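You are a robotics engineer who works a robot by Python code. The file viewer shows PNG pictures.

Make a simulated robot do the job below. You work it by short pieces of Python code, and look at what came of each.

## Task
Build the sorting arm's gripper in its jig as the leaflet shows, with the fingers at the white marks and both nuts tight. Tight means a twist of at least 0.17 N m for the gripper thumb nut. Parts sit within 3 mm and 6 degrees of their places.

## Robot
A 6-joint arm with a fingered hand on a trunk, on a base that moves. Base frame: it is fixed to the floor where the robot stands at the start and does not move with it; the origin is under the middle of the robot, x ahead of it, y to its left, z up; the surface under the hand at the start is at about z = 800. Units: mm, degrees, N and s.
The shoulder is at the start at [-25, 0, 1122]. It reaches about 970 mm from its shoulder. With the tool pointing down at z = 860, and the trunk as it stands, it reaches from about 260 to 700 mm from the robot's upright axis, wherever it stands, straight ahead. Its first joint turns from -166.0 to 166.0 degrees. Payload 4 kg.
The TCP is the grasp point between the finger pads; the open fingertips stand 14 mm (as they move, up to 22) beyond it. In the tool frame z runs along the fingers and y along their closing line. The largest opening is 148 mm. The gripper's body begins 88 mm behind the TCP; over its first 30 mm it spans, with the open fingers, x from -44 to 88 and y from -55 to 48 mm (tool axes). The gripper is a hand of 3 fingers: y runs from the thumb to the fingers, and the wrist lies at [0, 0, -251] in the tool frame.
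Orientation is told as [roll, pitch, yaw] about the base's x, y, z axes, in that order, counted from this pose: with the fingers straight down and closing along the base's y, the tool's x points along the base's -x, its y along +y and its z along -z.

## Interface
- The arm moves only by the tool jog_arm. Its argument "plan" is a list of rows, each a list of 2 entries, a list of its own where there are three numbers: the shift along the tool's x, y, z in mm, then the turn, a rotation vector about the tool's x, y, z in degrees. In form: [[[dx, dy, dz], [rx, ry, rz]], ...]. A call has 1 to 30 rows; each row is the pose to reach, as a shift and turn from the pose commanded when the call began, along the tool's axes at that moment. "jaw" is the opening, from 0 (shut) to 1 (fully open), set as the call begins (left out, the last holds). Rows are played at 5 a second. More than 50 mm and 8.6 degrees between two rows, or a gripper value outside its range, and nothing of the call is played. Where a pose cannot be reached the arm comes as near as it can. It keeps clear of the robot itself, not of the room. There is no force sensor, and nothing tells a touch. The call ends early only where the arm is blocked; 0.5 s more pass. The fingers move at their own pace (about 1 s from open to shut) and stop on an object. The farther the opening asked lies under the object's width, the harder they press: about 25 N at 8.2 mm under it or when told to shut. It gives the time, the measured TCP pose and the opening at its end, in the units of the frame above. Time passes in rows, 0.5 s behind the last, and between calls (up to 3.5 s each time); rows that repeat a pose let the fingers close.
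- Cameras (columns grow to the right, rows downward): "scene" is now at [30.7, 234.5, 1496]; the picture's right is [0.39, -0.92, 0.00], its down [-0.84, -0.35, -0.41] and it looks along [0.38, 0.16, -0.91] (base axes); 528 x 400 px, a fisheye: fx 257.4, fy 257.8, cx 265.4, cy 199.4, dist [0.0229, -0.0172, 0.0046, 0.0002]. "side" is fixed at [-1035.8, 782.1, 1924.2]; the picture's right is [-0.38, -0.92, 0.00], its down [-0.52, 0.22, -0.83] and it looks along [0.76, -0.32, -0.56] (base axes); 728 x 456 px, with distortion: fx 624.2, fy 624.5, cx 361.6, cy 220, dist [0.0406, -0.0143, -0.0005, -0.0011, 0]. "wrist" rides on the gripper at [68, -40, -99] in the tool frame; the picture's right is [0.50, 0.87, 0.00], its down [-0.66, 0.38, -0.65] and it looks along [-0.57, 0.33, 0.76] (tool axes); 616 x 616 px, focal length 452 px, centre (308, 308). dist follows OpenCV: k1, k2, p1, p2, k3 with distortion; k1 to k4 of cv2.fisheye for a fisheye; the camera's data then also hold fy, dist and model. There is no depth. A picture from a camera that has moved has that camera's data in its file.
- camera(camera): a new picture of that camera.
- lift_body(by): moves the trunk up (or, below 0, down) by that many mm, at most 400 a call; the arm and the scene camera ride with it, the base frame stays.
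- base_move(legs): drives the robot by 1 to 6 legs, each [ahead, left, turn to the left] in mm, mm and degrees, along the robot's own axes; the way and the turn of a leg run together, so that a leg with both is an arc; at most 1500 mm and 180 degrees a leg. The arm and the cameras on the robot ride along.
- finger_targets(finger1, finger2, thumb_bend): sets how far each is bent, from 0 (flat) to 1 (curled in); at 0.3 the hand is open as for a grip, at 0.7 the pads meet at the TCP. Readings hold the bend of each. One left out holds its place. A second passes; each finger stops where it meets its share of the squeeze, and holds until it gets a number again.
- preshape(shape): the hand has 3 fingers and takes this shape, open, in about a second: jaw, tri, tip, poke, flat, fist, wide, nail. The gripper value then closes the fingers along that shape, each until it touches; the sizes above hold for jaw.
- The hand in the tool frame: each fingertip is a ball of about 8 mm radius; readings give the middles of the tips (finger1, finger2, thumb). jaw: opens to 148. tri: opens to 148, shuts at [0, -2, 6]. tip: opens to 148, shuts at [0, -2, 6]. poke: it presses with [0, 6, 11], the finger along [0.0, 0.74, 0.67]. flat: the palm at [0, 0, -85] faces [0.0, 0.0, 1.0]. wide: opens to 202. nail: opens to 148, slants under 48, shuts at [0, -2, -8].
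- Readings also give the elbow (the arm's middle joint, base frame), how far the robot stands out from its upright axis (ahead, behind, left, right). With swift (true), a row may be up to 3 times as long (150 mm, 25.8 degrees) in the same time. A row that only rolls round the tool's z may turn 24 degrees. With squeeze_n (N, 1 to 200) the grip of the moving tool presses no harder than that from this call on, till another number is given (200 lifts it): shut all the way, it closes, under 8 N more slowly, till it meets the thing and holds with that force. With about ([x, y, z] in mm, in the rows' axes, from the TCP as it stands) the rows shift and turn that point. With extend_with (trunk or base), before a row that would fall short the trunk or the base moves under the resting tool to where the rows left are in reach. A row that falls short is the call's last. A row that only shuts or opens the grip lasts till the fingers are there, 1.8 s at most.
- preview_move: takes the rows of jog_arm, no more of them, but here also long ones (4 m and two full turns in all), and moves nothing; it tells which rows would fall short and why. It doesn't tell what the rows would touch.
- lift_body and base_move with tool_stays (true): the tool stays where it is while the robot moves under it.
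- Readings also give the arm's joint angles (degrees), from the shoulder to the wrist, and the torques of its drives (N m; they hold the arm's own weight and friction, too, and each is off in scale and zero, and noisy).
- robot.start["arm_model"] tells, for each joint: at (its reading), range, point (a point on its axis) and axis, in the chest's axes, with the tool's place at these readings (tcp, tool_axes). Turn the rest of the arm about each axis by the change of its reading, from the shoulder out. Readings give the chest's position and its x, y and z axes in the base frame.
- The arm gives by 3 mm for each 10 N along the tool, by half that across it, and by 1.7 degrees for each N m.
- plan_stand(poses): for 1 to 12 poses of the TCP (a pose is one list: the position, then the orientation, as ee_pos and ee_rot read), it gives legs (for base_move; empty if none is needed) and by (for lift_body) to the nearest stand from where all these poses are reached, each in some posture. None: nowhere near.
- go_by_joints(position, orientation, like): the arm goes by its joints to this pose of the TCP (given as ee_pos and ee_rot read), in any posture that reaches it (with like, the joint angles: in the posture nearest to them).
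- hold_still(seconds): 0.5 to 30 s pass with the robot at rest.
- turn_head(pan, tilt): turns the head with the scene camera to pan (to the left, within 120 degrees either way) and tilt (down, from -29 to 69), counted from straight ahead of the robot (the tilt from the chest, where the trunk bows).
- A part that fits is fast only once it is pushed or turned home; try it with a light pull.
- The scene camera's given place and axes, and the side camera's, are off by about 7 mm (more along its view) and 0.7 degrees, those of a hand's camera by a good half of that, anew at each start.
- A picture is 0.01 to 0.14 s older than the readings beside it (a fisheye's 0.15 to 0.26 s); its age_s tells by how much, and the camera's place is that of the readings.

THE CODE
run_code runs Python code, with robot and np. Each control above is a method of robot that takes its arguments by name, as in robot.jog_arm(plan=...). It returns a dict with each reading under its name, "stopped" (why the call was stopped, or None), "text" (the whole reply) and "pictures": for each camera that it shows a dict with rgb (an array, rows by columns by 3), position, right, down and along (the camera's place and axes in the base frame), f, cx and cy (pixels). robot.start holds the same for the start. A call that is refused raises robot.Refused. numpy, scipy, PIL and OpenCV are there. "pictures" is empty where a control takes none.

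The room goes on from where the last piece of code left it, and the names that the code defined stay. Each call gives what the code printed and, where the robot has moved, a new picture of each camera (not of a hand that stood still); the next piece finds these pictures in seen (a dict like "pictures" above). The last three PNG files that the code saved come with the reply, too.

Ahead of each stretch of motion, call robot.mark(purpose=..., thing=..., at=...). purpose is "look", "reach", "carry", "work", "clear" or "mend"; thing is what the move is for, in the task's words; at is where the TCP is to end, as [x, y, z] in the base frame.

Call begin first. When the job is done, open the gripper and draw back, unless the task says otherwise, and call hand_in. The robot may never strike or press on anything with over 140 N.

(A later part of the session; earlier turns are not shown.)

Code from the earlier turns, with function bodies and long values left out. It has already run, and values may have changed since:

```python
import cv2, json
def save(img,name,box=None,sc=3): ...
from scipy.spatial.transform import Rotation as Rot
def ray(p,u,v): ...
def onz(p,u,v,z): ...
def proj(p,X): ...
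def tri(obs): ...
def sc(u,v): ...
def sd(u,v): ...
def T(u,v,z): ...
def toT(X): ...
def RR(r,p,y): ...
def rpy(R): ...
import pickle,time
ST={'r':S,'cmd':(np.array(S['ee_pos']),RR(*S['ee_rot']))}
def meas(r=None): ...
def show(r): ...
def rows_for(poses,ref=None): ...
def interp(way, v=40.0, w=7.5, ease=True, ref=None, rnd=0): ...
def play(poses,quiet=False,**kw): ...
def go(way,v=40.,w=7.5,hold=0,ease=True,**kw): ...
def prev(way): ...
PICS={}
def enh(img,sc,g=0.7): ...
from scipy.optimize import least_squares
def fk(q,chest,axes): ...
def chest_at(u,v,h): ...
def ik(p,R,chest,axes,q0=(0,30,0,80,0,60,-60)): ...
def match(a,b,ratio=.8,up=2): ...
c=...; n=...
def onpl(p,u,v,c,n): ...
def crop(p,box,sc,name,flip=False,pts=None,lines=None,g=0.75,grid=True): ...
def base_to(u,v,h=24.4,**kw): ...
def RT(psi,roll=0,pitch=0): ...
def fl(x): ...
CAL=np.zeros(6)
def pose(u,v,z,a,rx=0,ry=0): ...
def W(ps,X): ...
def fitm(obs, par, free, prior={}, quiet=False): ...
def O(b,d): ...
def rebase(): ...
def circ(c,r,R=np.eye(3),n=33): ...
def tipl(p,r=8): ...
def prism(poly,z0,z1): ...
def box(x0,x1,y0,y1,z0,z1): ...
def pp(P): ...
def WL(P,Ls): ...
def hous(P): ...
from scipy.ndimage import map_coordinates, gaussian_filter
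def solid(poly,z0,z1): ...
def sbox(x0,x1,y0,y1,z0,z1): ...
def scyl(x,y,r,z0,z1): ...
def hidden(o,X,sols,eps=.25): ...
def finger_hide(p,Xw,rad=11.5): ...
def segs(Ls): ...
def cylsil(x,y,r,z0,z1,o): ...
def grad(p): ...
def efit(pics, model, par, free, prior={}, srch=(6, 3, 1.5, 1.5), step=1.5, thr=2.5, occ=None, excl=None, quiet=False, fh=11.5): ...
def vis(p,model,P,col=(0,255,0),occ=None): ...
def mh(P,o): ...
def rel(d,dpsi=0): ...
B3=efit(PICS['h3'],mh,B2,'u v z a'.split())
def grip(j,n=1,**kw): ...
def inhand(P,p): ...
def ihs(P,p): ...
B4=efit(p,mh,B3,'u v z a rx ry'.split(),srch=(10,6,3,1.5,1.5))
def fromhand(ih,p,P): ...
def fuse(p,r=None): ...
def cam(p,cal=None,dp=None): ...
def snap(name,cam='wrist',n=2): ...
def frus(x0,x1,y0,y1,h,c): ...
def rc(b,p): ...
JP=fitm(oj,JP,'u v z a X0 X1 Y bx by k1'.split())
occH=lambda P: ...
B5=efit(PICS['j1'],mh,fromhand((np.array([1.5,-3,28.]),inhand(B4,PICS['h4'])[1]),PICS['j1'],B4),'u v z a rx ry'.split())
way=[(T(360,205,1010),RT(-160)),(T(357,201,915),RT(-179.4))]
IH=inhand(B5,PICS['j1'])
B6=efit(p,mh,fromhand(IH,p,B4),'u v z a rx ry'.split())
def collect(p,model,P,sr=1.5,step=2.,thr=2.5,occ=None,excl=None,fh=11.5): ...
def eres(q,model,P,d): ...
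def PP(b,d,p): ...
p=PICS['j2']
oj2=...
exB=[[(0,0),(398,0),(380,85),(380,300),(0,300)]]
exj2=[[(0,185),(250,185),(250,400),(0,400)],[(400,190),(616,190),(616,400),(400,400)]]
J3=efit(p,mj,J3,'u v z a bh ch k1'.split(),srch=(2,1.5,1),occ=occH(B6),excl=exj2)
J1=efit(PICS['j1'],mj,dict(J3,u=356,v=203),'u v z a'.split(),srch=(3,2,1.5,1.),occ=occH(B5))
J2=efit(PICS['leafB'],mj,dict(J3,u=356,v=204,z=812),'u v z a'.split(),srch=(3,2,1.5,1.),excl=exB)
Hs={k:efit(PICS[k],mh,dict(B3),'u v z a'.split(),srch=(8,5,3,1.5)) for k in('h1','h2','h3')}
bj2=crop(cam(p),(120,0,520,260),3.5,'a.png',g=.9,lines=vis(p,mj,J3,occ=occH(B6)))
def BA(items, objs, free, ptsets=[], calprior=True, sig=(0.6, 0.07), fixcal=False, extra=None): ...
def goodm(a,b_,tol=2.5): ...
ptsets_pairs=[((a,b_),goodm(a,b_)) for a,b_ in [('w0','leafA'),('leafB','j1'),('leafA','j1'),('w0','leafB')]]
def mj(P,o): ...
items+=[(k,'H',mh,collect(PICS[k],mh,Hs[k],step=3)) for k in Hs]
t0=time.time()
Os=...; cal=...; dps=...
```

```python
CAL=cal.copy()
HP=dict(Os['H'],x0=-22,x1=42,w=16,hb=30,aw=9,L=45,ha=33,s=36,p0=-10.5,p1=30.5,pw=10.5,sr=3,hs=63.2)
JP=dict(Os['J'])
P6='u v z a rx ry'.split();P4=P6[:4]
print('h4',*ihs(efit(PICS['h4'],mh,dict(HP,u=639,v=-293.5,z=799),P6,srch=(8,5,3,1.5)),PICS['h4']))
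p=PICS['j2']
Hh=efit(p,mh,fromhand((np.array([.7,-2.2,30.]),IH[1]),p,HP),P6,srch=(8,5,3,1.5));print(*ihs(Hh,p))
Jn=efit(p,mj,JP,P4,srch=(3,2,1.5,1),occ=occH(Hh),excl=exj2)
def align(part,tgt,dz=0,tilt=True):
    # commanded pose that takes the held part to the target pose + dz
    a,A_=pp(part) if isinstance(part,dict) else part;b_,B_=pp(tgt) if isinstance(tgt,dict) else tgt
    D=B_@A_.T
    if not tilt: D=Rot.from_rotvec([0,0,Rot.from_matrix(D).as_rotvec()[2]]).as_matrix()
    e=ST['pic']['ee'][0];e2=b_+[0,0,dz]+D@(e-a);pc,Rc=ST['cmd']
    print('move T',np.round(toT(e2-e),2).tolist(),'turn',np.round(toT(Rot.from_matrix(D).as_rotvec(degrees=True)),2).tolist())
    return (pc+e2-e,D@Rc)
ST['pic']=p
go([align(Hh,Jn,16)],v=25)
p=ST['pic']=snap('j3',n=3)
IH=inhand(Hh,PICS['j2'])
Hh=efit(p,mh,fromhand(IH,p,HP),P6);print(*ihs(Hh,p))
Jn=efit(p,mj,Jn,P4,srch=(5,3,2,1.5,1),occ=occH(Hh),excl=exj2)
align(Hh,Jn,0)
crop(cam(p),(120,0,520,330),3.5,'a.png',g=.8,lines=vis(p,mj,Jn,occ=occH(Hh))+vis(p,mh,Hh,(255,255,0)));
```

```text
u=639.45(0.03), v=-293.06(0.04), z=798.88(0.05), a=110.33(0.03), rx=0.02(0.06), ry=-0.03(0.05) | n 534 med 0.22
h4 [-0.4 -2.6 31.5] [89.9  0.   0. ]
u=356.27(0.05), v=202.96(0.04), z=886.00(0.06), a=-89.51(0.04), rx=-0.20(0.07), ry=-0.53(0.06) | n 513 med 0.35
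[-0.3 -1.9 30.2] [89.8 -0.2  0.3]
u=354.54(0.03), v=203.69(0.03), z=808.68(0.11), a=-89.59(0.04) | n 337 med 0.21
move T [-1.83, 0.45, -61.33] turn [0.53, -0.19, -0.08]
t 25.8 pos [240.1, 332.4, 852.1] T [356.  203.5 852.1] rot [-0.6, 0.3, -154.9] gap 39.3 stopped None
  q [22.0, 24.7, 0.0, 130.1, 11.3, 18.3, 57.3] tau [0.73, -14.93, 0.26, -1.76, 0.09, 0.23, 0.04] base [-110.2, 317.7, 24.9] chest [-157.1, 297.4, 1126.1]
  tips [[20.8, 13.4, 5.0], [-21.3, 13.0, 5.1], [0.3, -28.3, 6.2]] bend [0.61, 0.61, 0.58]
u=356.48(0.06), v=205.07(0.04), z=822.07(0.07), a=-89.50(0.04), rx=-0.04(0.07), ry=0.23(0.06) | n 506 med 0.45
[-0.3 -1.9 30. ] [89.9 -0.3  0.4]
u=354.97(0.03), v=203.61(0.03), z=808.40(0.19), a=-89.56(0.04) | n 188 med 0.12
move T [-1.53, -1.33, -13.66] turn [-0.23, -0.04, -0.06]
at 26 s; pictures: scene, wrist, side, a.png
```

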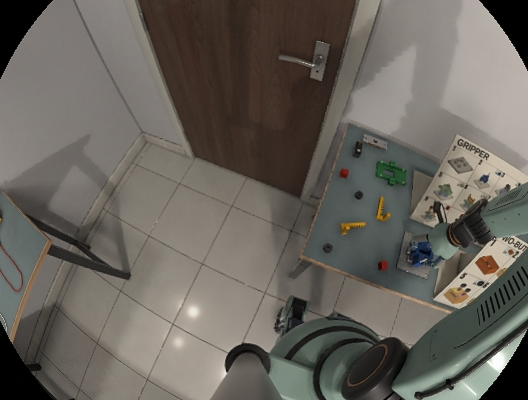

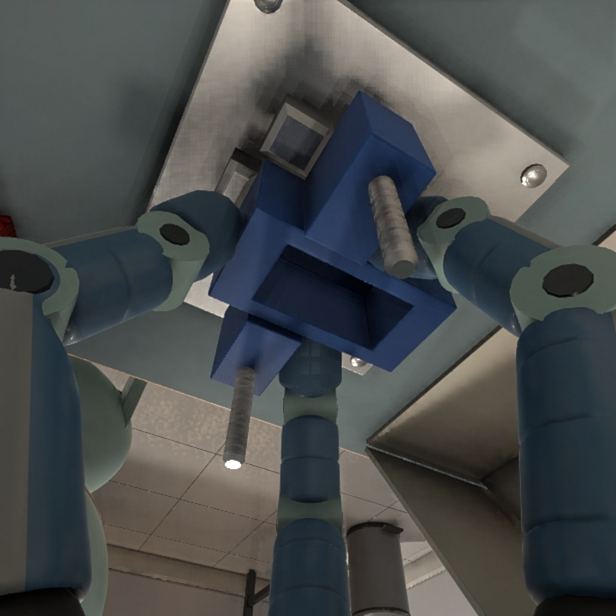

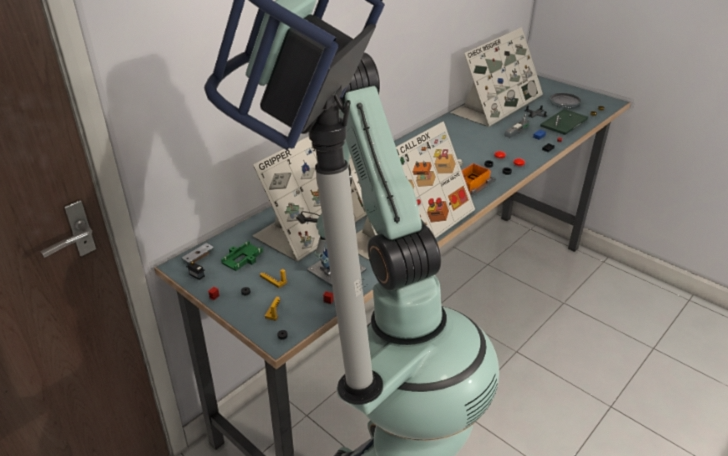

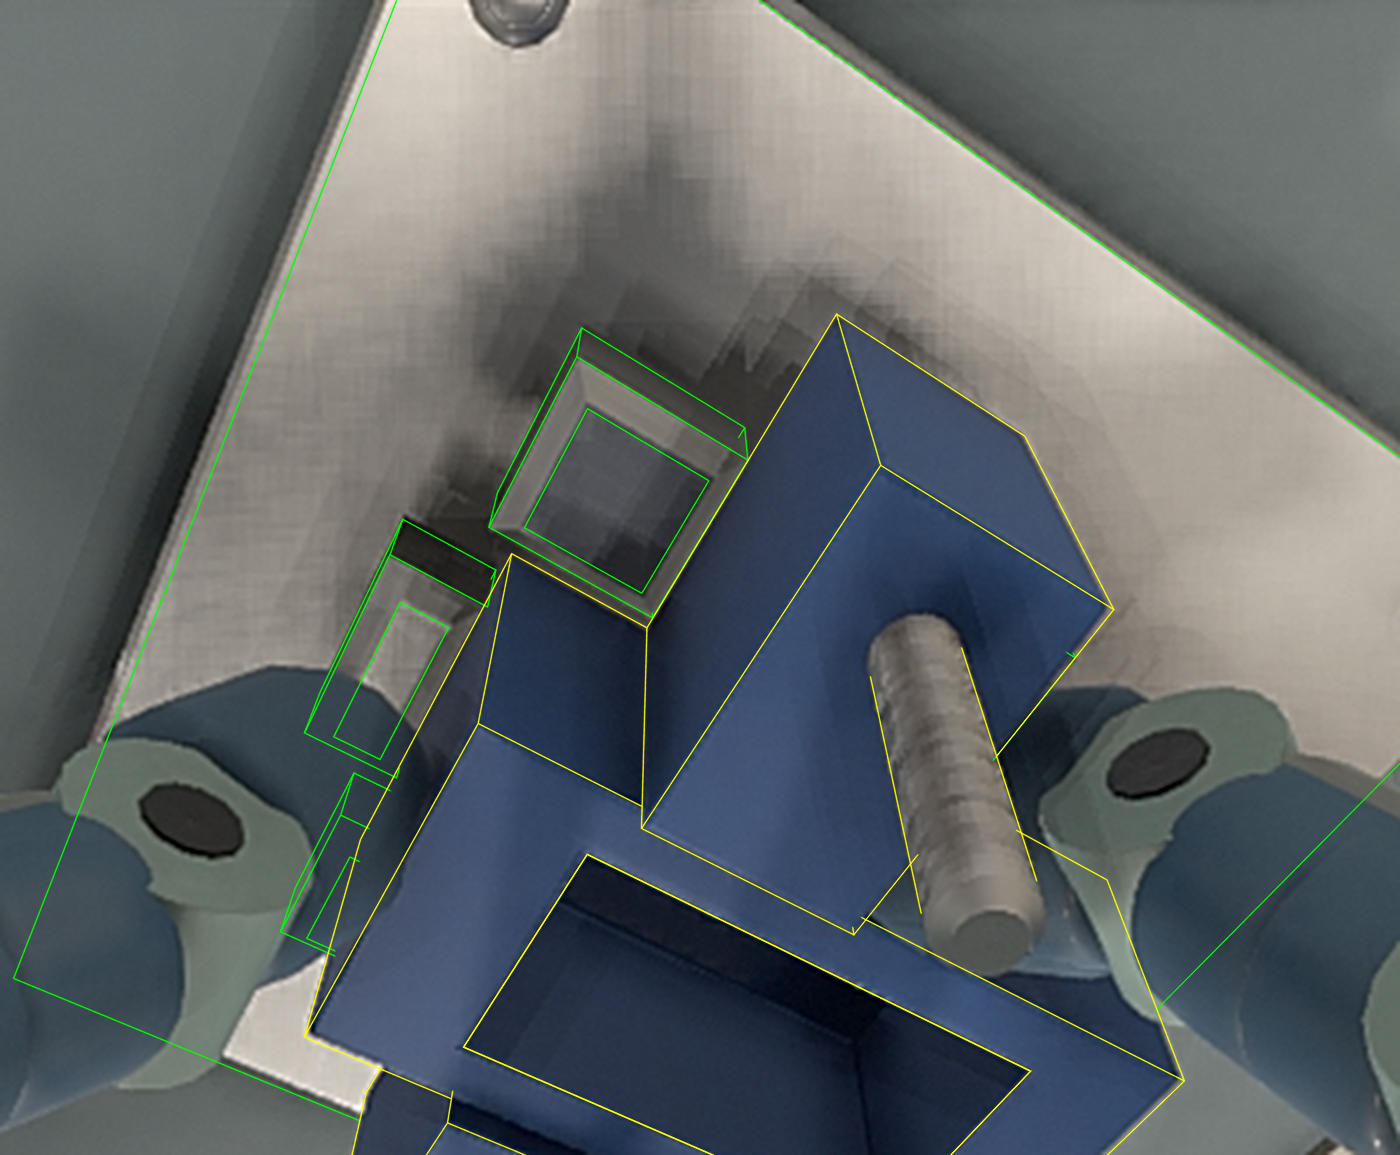

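```python
go([align(Hh,Jn,12.5),align(Hh,Jn,5)],v=5,ease=False)
p=ST['pic']=snap('j4',n=3)
Hh=efit(p,mh,fromhand(IH,p,HP),P6);print(*ihs(Hh,p))
Jn=efit(p,mj,Jn,P4,srch=(5,3,2,1.5,1),occ=occH(Hh),excl=exj2)
align(Hh,Jn,0);
```

```text
move T [-1.53, -1.33, -1.16] turn [-0.23, -0.04, -0.06]
move T [-1.53, -1.33, -8.66] turn [-0.23, -0.04, -0.06]
t 26.4 pos [239.2, 329.9, 846.2] T [354.1 201.6 846.2] rot [-0.3, 0.3, -155.3] gap 39.4 stopped None
  q [22.2, 25.6, 0.0, 130.4, 11.6, 17.0, 57.0] tau [1.03, -14.92, 0.28, -1.73, 0.12, 0.05, 0.01] base [-110.2, 317.7, 24.9] chest [-157.0, 297.5, 1126.1]
  tips [[20.7, 11.7, 5.0], [-20.6, 12.7, 5.3], [0.3, -28.3, 6.2]] bend [0.62, 0.61, 0.58]
u=354.47(0.06), v=203.16(0.04), z=815.98(0.07), a=-89.84(0.04), rx=0.17(0.07), ry=-0.05(0.06) | n 503 med 0.39
[-0.2 -2.  30. ] [89.8 -0.1  0.4]
u=354.79(0.02), v=203.67(0.03), z=808.12(0.14), a=-89.53(0.03) | n 204 med 0.17
move T [0.43, 0.48, -7.86] turn [0.05, 0.17, 0.3]
at 26 s; pictures: scene, wrist, side
```

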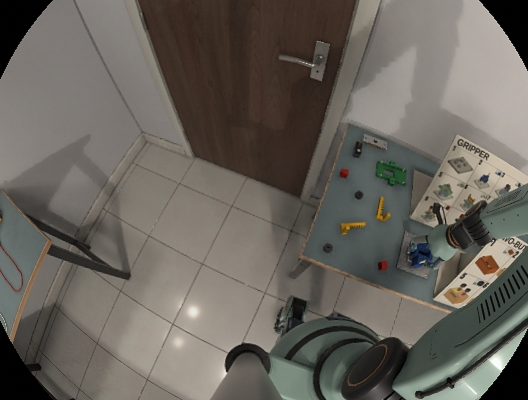

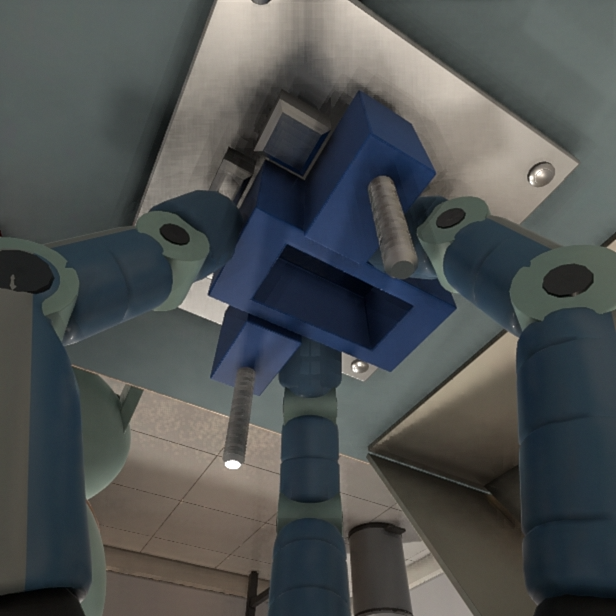

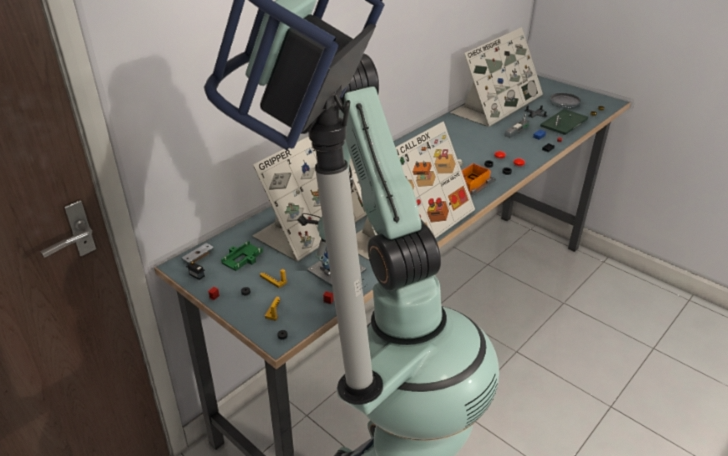

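```python
go([align(Hh,Jn,-1.0)],v=4,ease=False)
p=ST['pic']=snap('j5',n=3)
Hh=efit(p,mh,fromhand(IH,p,HP),P6);print(*ihs(Hh,p))
Jn=efit(p,mj,Jn,P4,srch=(5,3,2,1.5,1),occ=occH(Hh),excl=exj2)
align(Hh,Jn,0);print(toT(ST['cmd'][0]))
```

```text
move T [0.43, 0.48, -8.86] turn [0.05, 0.17, 0.3]
t 27.4 pos [240.0, 329.4, 837.1] T [354.6 200.8 837.1] rot [-0.3, 0.4, -154.7] gap 39.4 stopped None
  q [22.0, 26.9, 0.0, 130.1, 12.2, 15.8, 56.1] tau [0.36, -15.44, 0.22, -1.27, 0.0, 0.02, 0.03] base [-110.2, 317.7, 24.9] chest [-157.1, 297.4, 1126.2]
  tips [[20.7, 12.8, 5.1], [-21.4, 13.0, 4.6], [0.4, -28.6, 5.6]] bend [0.61, 0.61, 0.58]
u=355.63(0.05), v=202.80(0.05), z=807.77(0.07), a=-89.42(0.04), rx=-0.00(0.07), ry=0.17(0.07) | n 490 med 0.44
[-0.3 -1.9 29.9] [89.8 -0.4  0.1]
u=355.28(0.02), v=203.91(0.02), z=808.92(0.08), a=-89.53(0.03) | n 161 med 0.07
move T [-0.36, 1.2, 1.15] turn [-0.17, -0.01, -0.11]
[354.1 200.6 836.2]
at 27 s; pictures: scene, wrist, side
```

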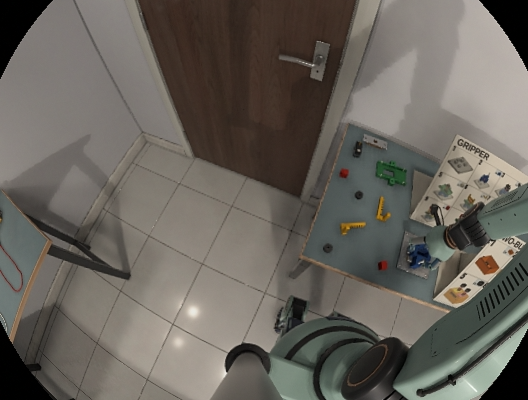

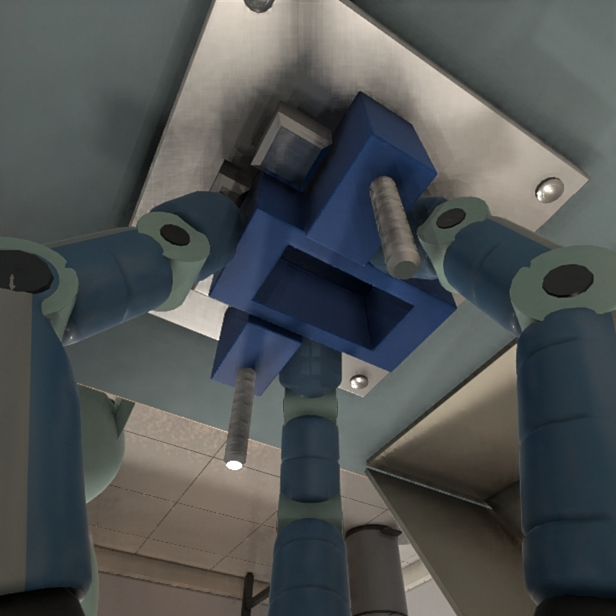

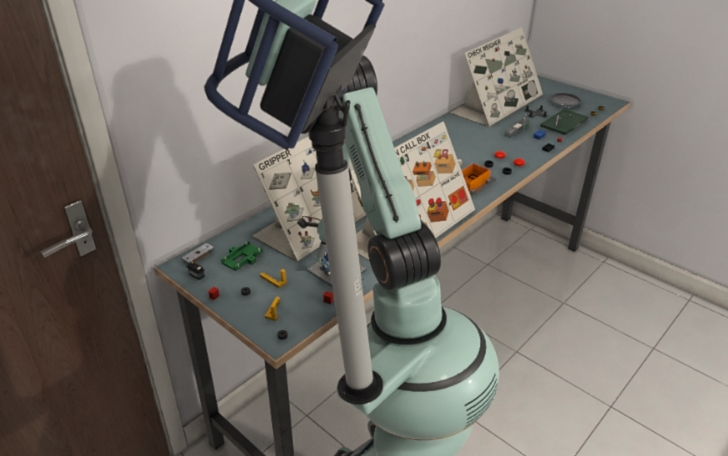

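```python
go([rel((0,.4,-2.5))],v=3,ease=False)
p=ST['pic']=snap('j6',n=2)
Hh=efit(p,mh,fromhand(IH,p,HP),P6);print(*ihs(Hh,p))
Jn=efit(p,mj,Jn,P4,srch=(3,2,1.5,1),occ=occH(Hh),excl=exj2)
```

```text
t 27.7 pos [239.2, 331.0, 836.4] T [354.6 202.6 836.4] rot [-0.3, 0.4, -154.8] gap 39.8 stopped None
  q [22.0, 27.0, 0.0, 130.1, 12.3, 15.7, 56.0] tau [0.25, -12.04, 0.25, -0.52, 0.11, 0.03, -0.04] base [-110.2, 317.7, 24.9] chest [-157.5, 297.4, 1126.3]
  tips [[20.7, 12.8, 5.1], [-21.4, 13.0, 4.6], [0.4, -28.6, 5.6]] bend [0.61, 0.62, 0.58]
u=355.49(0.05), v=203.45(0.05), z=807.69(0.07), a=-89.41(0.04), rx=-0.13(0.07), ry=-0.04(0.07) | n 496 med 0.43
[-0.3 -1.8 29.5] [89.8 -0.6  0.3]
u=355.08(0.02), v=203.94(0.04), z=808.09(0.13), a=-89.54(0.03) | n 176 med 0.15
at 28 s; pictures: scene, wrist, side
```

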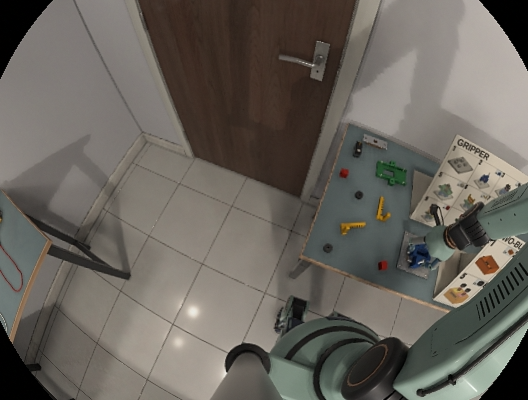

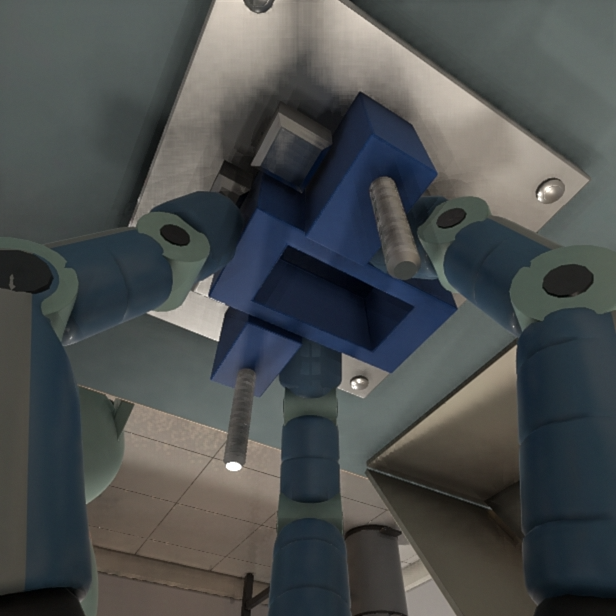

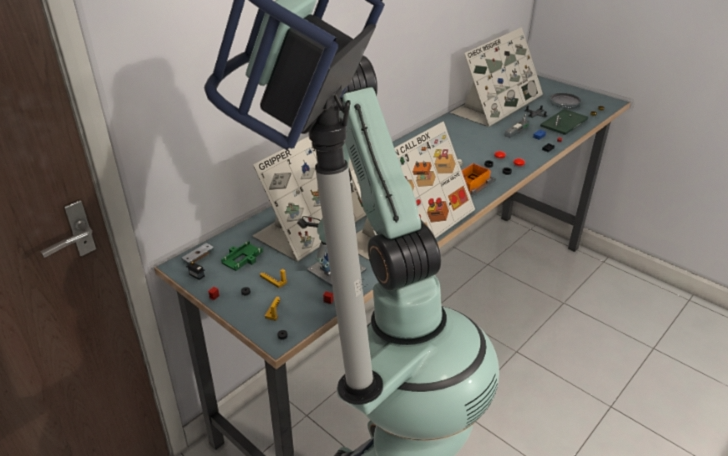

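```python
qB=cam(PICS['leafB'],dp=dps['leafB'])
bs_=crop(qB,(405,245,610,395),7,'a.png',g=.55)
s4=snap('s4','scene',8)
bs4=crop(s4,(310,120,440,285),8,'b.png',g=.7)
bw=crop(cam(PICS['w0']),(455,395,570,490),10,'c.png',flip=True,g=.7)
```

```text
at 28 s; pictures: a.png, b.png, c.png
```

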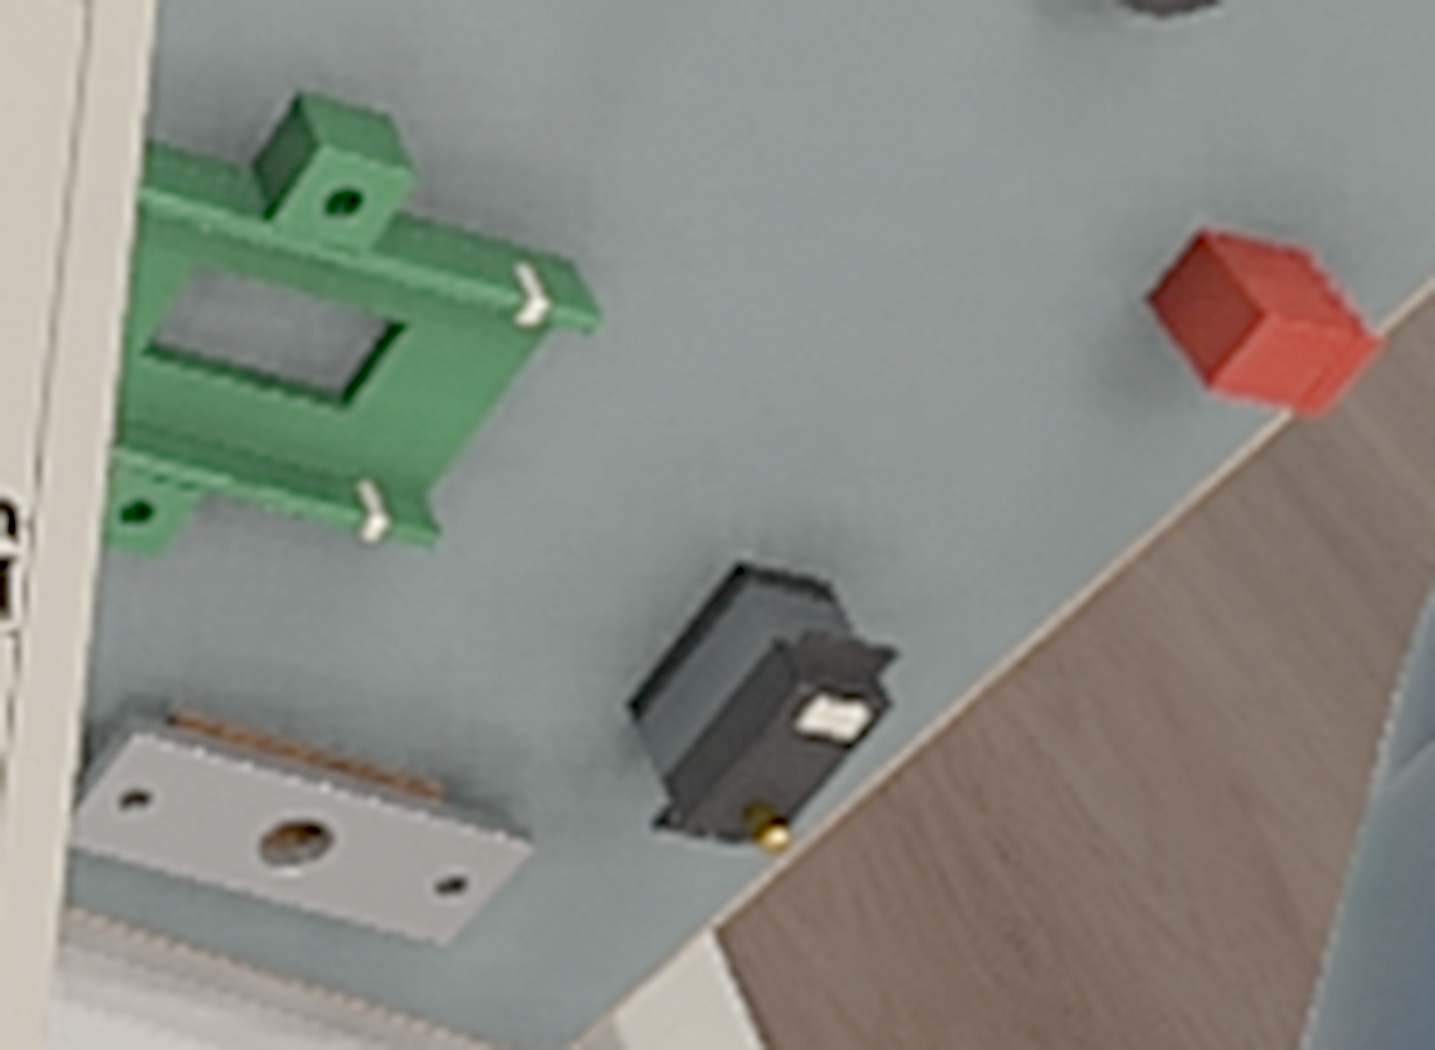

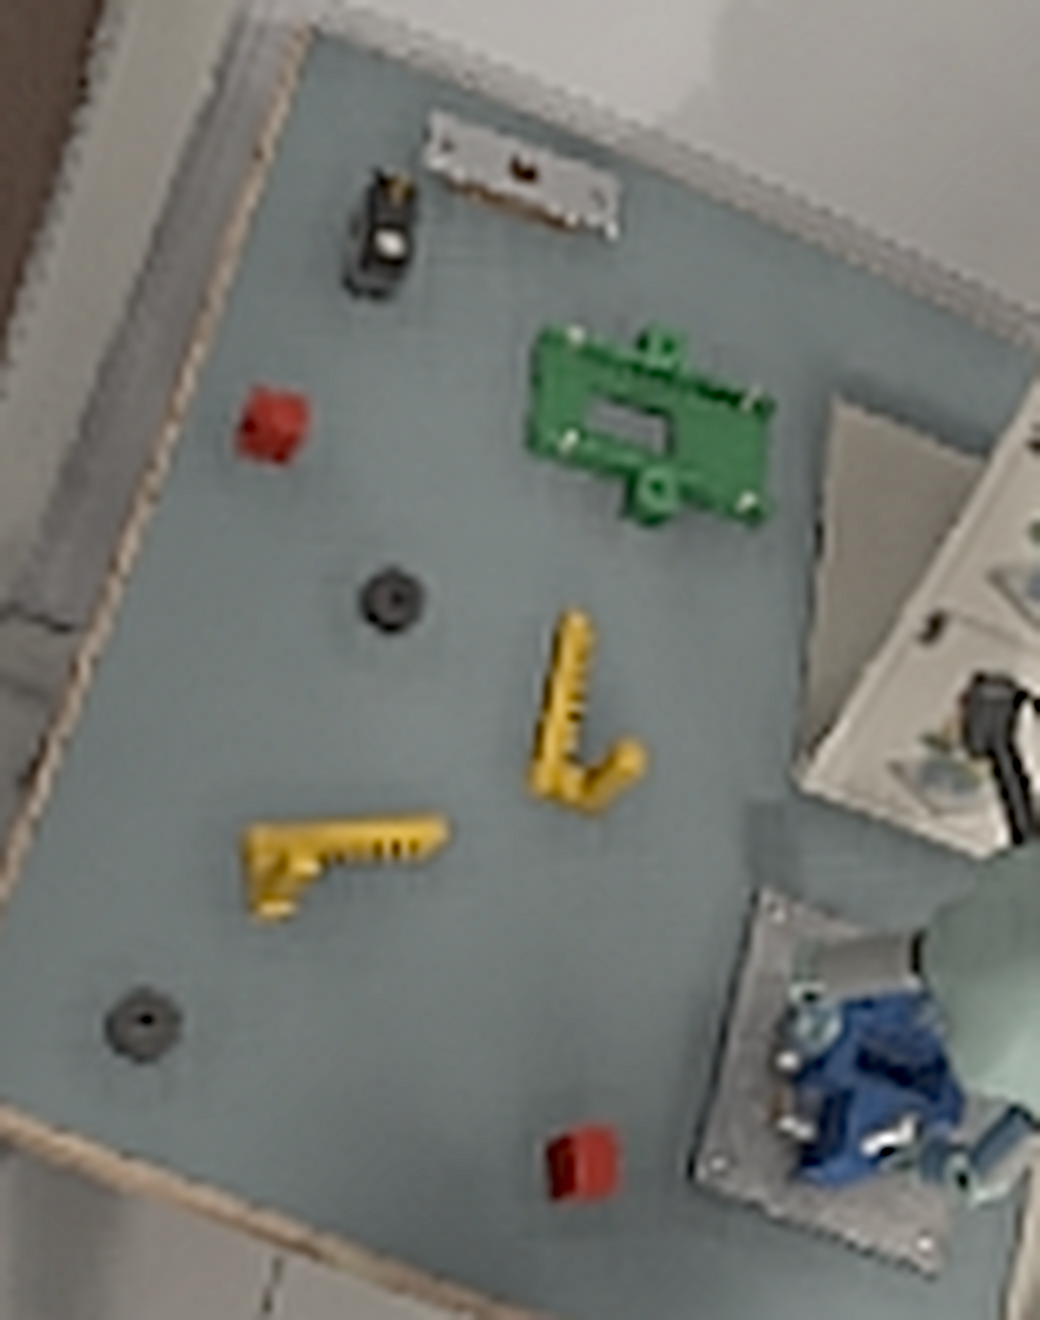

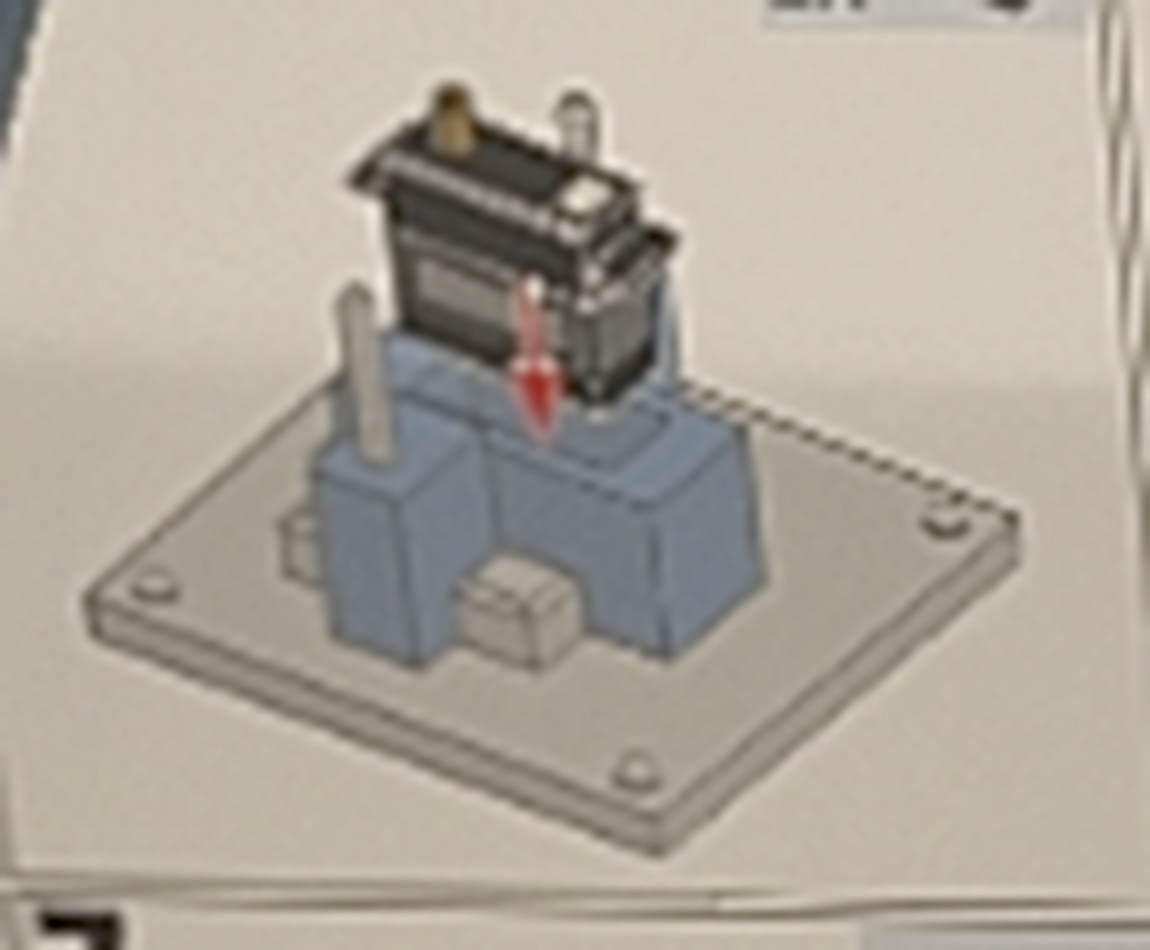

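```python
# servo frame: origin under the shaft, x toward the label
os_=O(bs_,{'30,10,0':(742,563),'-10,10,0':(628,707),'30,-10,0':(830,585),'30,-10,h':(890,703),'30,10,h':(805,678),'-10,10,h':(690,835),'30+fl,-10,hf':(898,652),'-10-fl,10,hf':(655,825),'0,0,hs':(775,835)})
SP=fitm(os_,dict(u=640,v=475,z=799.5,a=185,h=35,hf=30,fl=7,hs=45),'u v a h hf fl hs'.split())
od=O(bs_,{'0,36,hl':(343,202),'0,-36,hl':(137,512),'lw,45,0':(388,116),'-lw,45,0':(303,93),'lw,45,hl':(414,168),'-lw,45,hl':(324,148),'L,w,hr':(602,315),'L,-w,hr':(436,545),'L,w,0':(570,260),'30.5,-10.5,hf':(348,406),'30.5,10.5,hf':(410,322),'-10.5,-10.5,hf':(143,351),'m,w-1.5,hr':(535,308),'m,-w+1.5,hr':(375,525)})
DP=fitm(od,dict(u=600,v=340,z=799.5,a=95,hl=15,lw=9,L=55,w=28,hr=12,hf=4,m=44),'u v a hl lw L w hr hf m'.split())
oc=O(bs_,{'36,0,0':(452,886),'-36,0,0':(134,799),'0,0,0':(297,843),'L,w,0':(533,848),'L,-w,0':(440,945),'-L,w,0':(138,733)})
CP=fitm(oc,dict(u=700,v=420,z=815,a=95,L=45,w=15),'u v z a L w'.split())
print(toT(onz(*bs_(1290,360),822)),toT(onz(*bs_(1030,662),799.5)),toT(onz(*bs_(720,925),799.5)),toT(onz(*bs_(100,920),799.5)),toT(onz(*bs_(500,1045),799.5)))
```

```text
u=630.64(0.43), v=482.01(0.61), a=190.73(0.94), h=32.19(0.91), hf=24.91(0.85), fl=6.13(0.61), hs=40.01(0.99) rms 0.53 worst [(4, 1.3), (5, 1.1), (3, 1.0)]
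u=593.30(0.17), v=341.36(0.24), a=97.47(0.17), hl=15.74(0.37), lw=8.05(0.16), L=54.13(0.31), w=27.60(0.17), hr=15.87(0.37), hf=4.78(0.41), m=41.96(0.36) rms 0.25 worst [(1, 0.5), (7, 0.5), (8, 0.5)]
u=686.98(2.15), v=421.32(2.32), z=818.38(2.63), a=93.96(0.25), L=44.21(0.33), w=15.71(0.25) rms 0.14 worst [(2, 0.3), (5, 0.2), (4, 0.2)]
[513.8 497.8 822. ] [599.6 535.7 799.5] [685.6 534.  799.5] [739.1 415.3 799.5] [736.9 517.6 799.5]
at 28 s; pictures: none, as the robot has not moved
```

```python
robot.mark(purpose='clear',thing='gripper housing',at=fl(T(355,202,895)))
grip(0.47,quiet=True)
p=snap('j7',n=2)
Hs7=efit(p,mh,Hh,P6,srch=(4,3,1.5,1.5))
go([rel((0,0,62))],v=25,quiet=True)
p=snap('j8',n=3)
H8=efit(p,mh,dict(Hs7,rx=0,ry=0),P6,srch=(6,4,3,1.5,1.5));J8=efit(p,mj,Jn,P4,srch=(5,3,2,1.5,1),occ=occH(H8))
g=W(pp(SP),(5,0,0))[0]
robot.mark(purpose='reach',thing='gripper servo',at=fl(g+[0,0,31.5]))
way=[(T(400,290,925),RT(-168)),(T(590,450,925),RT(-143)),(g+[0,0,95],RT(-139.3))]
prev(way);go(way,v=45)
p=snap('v1',n=3)
bv=crop(cam(p),(150,0,480,330),4,'a.png',g=.5)
```

```text
u=354.88(0.05), v=203.35(0.04), z=806.98(0.06), a=-89.65(0.03), rx=0.00(0.07), ry=0.17(0.07) | n 664 med 0.38
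u=354.88(0.06), v=203.63(0.05), z=806.96(0.14), a=-89.56(0.05), rx=-0.03(0.09), ry=0.10(0.09) | n 641 med 0.32
u=354.63(0.03), v=203.90(0.03), z=807.76(0.10), a=-89.59(0.04) | n 427 med 0.29
every row is in reach
fingertips at the last pose, as now bent (base frame): [[407.0, 722.0, 891.0], [377.0, 654.0, 891.0], [333.0, 715.0, 889.0]]
t 33.2 pos [373.5, 696.9, 898.1] T [628.  480.4 898.1] rot [0.0, -0.1, -115.1] gap 70.9 stopped None
  q [-12.8, 47.0, 0.0, 69.0, -2.2, 56.5, 63.9] tau [-1.13, -23.15, 0.29, -4.21, 0.18, 0.16, -0.02] base [-110.2, 317.7, 24.9] chest [-157.1, 297.3, 1126.2]
  tips [[36.8, 20.5, 5.6], [-37.1, 22.0, 5.3], [0.4, -43.2, 6.2]] bend [0.51, 0.51, 0.51]
at 33 s; pictures: scene, wrist, side, a.png
```

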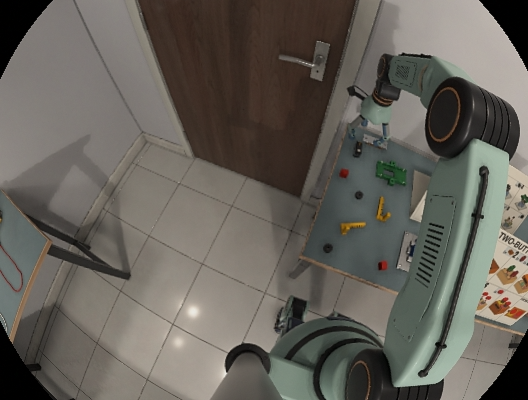

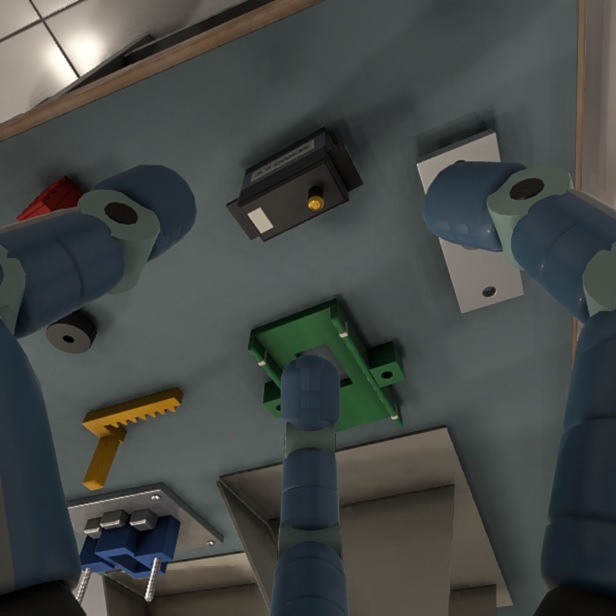

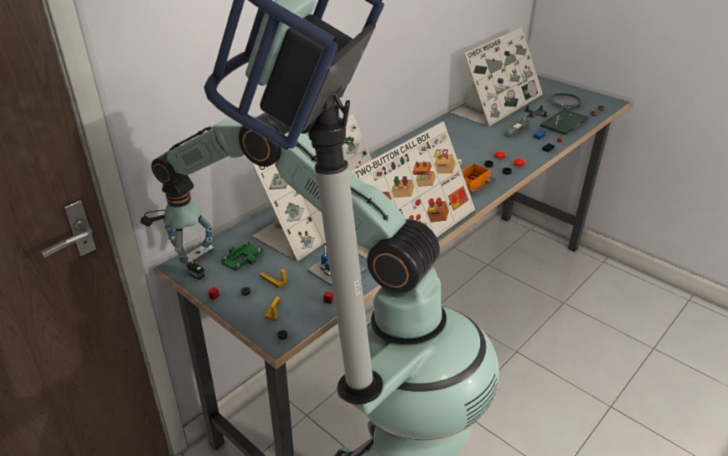

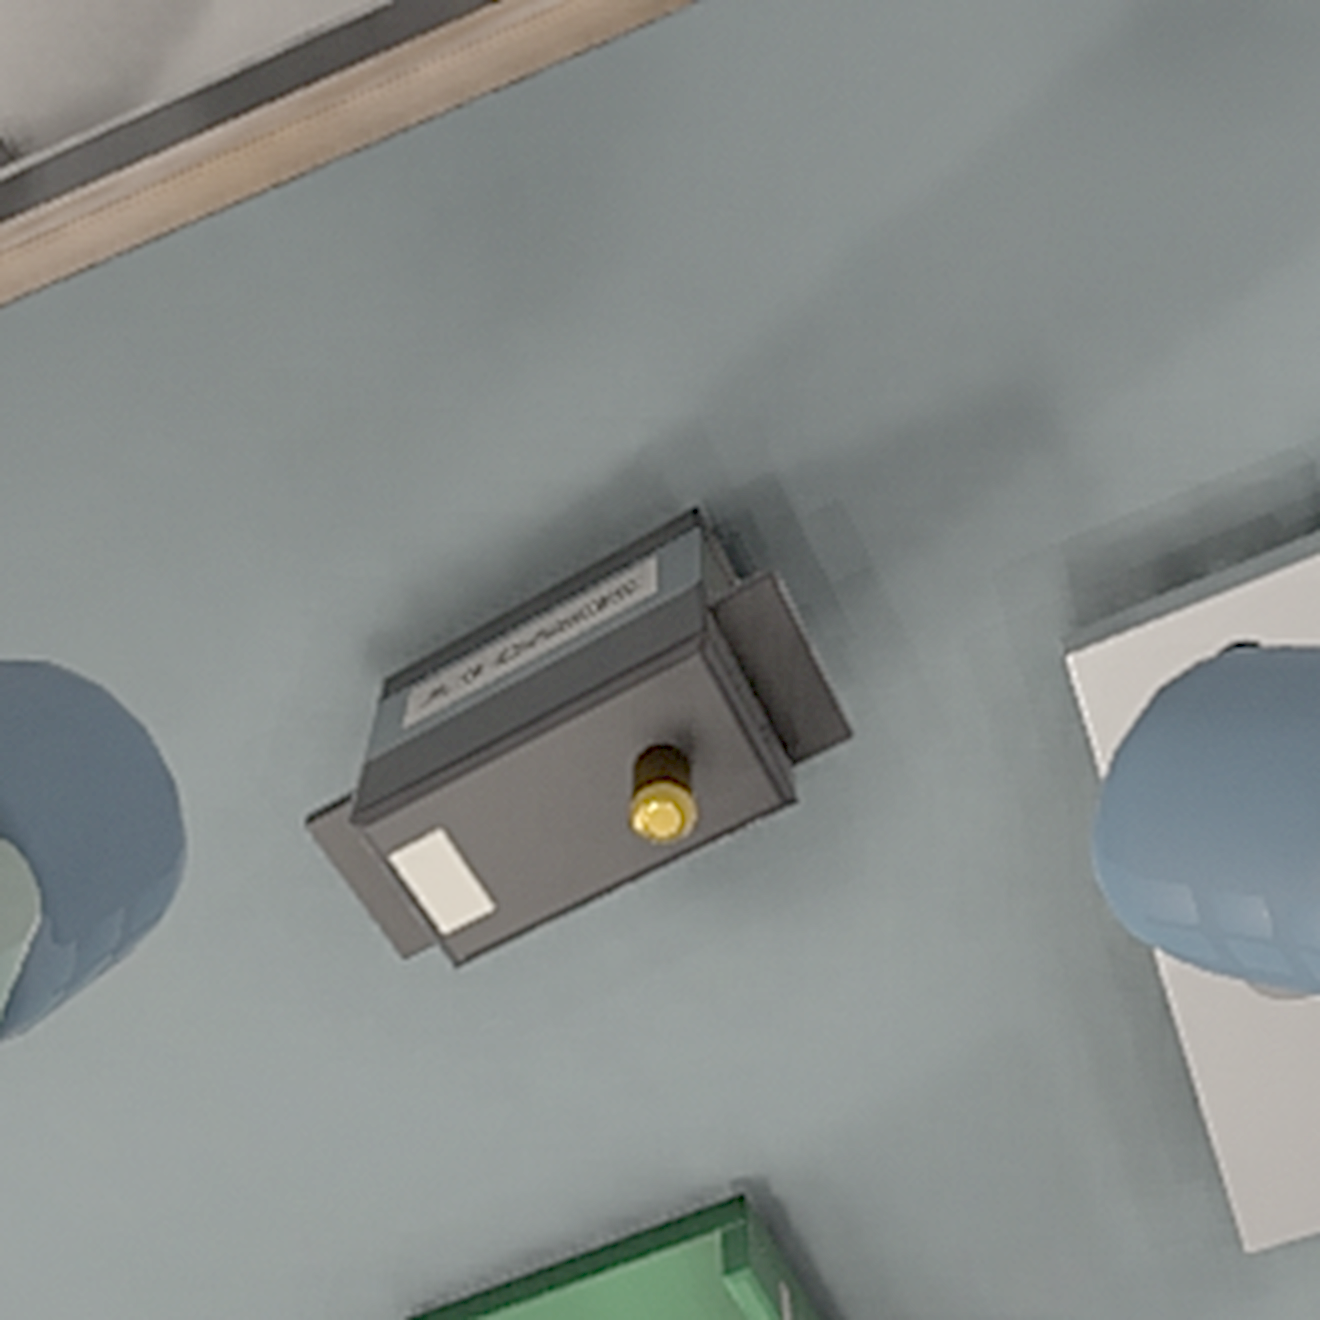

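```python
p=PICS['v1']
ov=PP(bv,{'x0+.5,-w+.5,0':(697,510),'x1-.5,-w+.5,0':(386,678),'x0+.7,-w+.7,h':(701,648),'x1-.7,-w+.7,h':(362,828),'x0+.7,w-.7,h':(788,799),'x1-.7,w-.7,h':(457,962),'x0-fl,-w,hf':(777,575),'x0-fl,w,hf':(853,735),'x1+fl,-w,hf':(305,825),'x1+fl,w,hf':(404,958),'0,0,hs':(662,819),'x0,-w,hf':(712,611)},p)
SP=fitm(ov+os_,dict(SP,x0=-10,x1=30,w=10),'u v z a h hf fl hs x0 x1 w'.split())
def ms(P,o):
    x0,x1,w,h,hf,f_=[P[k] for k in('x0','x1','w','h','hf','fl')]
    sol=[sbox(x0,x1,-w,w,0,h-.5),sbox(x0-f_,x1+f_,-w,w,hf-2.5,hf),scyl(0,0,P['sr'],h,P['hs']-1)]
    c_=.5
    Ls=box(x0+c_,x1-c_,-w+c_,w-c_,h-.3,h-.3)[:1]+box(x0,x1,-w,w,.7,.7)[:1]+[np.array([[x,y,1],[x,y,hf-3]]) for x in(x0+.3,x1-.3) for y in(-w+.3,w-.3)]
    for xa,xb in((x0,x0-f_),(x1,x1+f_)): Ls.append(np.array([[xa,-w,hf],[xb,-w,hf],[xb,w,hf],[xa,w,hf]]))
    Ls+=cylsil(0,0,P['sr'],h+1,P['hs']-1.5,o)+[circ((0,0,P['hs']),P['sr']-1.3,n=13)]
    Ls+=box(P['l0'],P['l1'],-P['lw'],P['lw'],h,h)[:1]
    return Ls,sol
SP=fitm(PP(bv,{'l0,-lw,h':(442,829),'l1,-lw,h':(389,855),'l1,lw,h':(444,934),'l0,lw,h':(495,908)},p),dict(SP,l0=22,l1=29,lw=6,sr=3),['l0','l1','lw'])
SP=efit(p,ms,SP,'u v a h hf fl x0 x1 w sr l0 l1 lw'.split(),srch=(2,1.5,1))
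crop(cam(p),(210,110,380,260),7,'a.png',g=.5,lines=vis(p,ms,SP))
# finger joints from the pins
for nm,pins in(('h2',[(87,199)]),('j7',[]),('v1',[(121,213)]),('h4',[(165,230),(15,272)])):
    q=cam(PICS[nm]);e,R=PICS[nm]['ee']
    for uv in pins: print(nm,PICS[nm]['tips'][2],R.T@(onpl(q,*uv,e+R@np.array([10,0,0]),R[:,0])-e))
```

```text
u=629.23(0.57), v=478.47(0.29), z=801.26(1.05), a=189.12(0.34), h=33.93(1.22), hf=26.99(1.25), fl=6.89(0.29), hs=43.26(1.46), x0=-10.54(0.63), x1=29.03(0.68), w=9.29(0.15) rms 0.83 worst [(1, 2.4), (20, 1.5), (17, 1.5)]
l0=21.38(0.08), l1=27.56(0.07), lw=5.05(0.06) rms 0.22 worst [(2, 0.8), (0, 0.7), (3, 0.6)]
u=629.85(0.15), v=479.81(0.07), a=189.30(0.13), h=36.87(0.17), hf=30.68(0.25), fl=7.14(0.08), x0=-9.85(0.17), x1=28.13(0.19), w=8.81(0.04), sr=3.13(0.14), l0=21.25(0.19), l1=27.43(0.19), lw=5.03(0.16) | n 168 med 0.11
h2 [0.3, -53.5, 6.2] [ 10.  -56.2 -17.4]
v1 [0.4, -43.2, 6.2] [ 10.  -49.7 -17. ]
h4 [-0.3, -32.3, 5.5] [ 10.  -40.7 -16.1]
h4 [-0.3, -32.3, 5.5] [ 10.  -57.7 -42.7]
at 33 s; pictures: a.png
```

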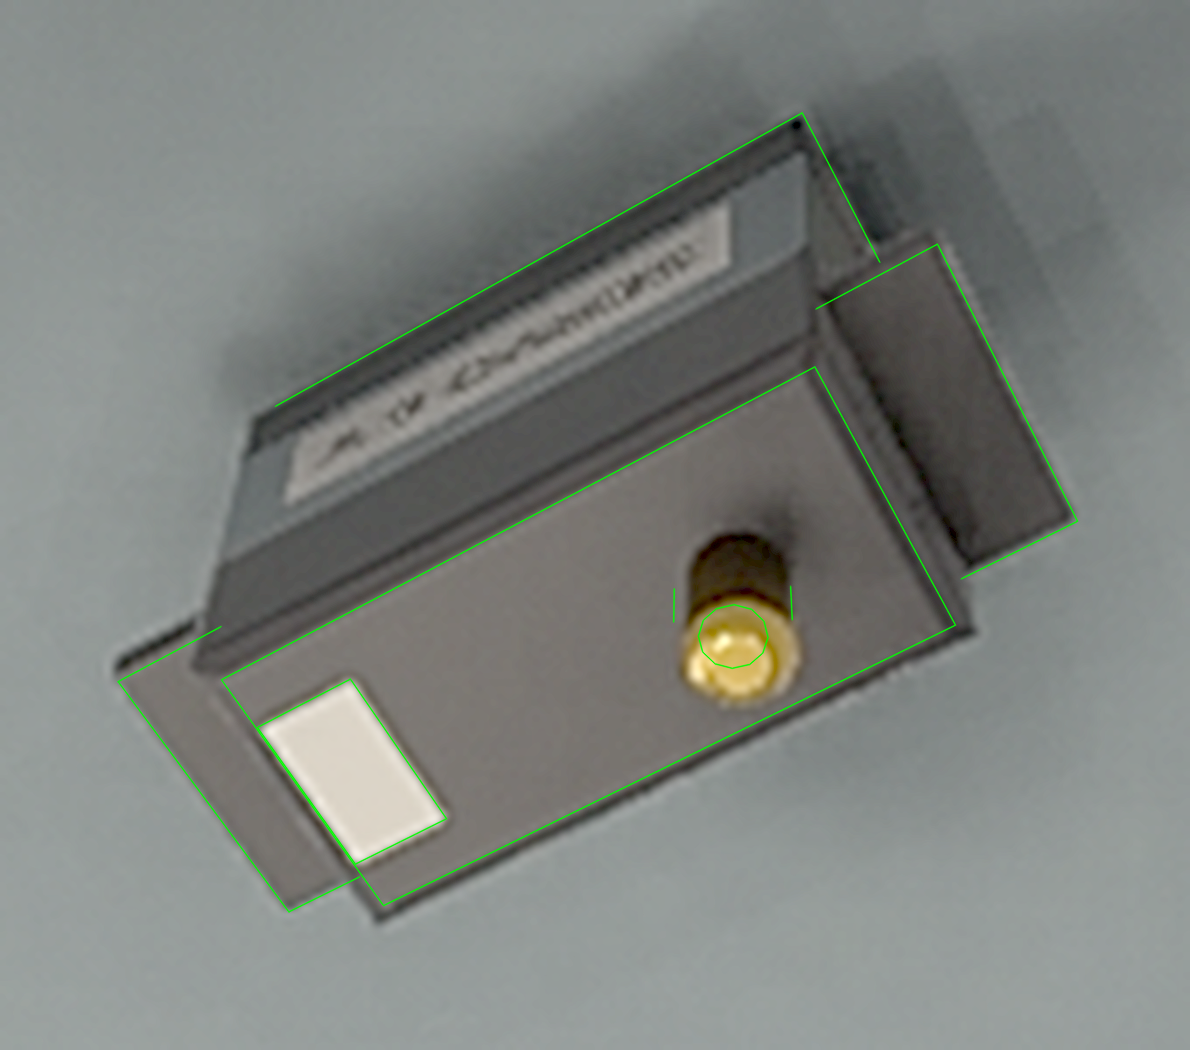

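```python
def finger_hide(p,Xw,rad=11.5):
    if 'ee' not in p or p.get('model'): return np.zeros(len(Xw),bool)
    e,R=p['ee'];o=cam(p)['position'];h=np.zeros(len(Xw),bool);d=Xw-o;L=np.linalg.norm(d,axis=1);d=d/L[:,None]
    for t in p['tips']:
        t=np.array(t,float);r=np.hypot(*t[:2]);u=np.array([t[0]/r,t[1]/r,0]);k=np.interp(r,[8,32,53,82],[14,8.4,2.7,-6])
        chain=[t+u*2+[0,0,1],t+u*k+[0,0,-22.5],t+u*k*3+[0,0,-48],u*42+[0,0,-88]]
        for a,b_ in zip(chain[:-1],chain[1:]):
            for s in np.linspace(0,1,6):
                C=e+R@(a+(b_-a)*s)-o;tt=d@C
                h|=(np.linalg.norm(C-d*tt[:,None],axis=1)<rad)&(tt<L+3)
    return h
def yawT(R): return np.degrees(np.arctan2(R[1,1],R[0,1]))-90-24.4
def to(Xw,psi=None,pic=None):
    # commanded pose that brings the TCP (as seen in pic) to Xw, tool straight down at table yaw psi
    p=pic or ST['pic'];e,R=p['ee'];pc,Rc=p['cmd']
    Rn=Rc if psi is None else RT(psi)@R.T@Rc
    return (pc+np.array(Xw)-e,Rn)
ST['pic']=PICS['v1']
g=W(pp(SP),(5,0,0))[0];g[2]=833.5
go([to(g,SP['a']-360+30)],v=22)
p=ST['pic']=snap('v2',n=3)
bv2=crop(cam(p),(170,120,450,400),4.5,'a.png',g=.5)
```

```text
t 34.4 pos [370.8, 693.5, 833.9] T [624.2 478.4 833.9] rot [0.3, -0.4, -116.2] gap 71.5 stopped None
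  q [-12.7, 52.5, 0.0, 69.5, -2.7, 50.6, 65.3] tau [-2.32, -20.0, 0.36, -2.38, 0.33, -0.07, 0.09] base [-110.2, 317.7, 24.9] chest [-157.5, 297.0, 1126.2]
  tips [[36.8, 20.5, 5.6], [-37.1, 22.3, 5.0], [0.4, -43.2, 6.2]] bend [0.51, 0.51, 0.51]
at 34 s; pictures: scene, wrist, side, a.png
```

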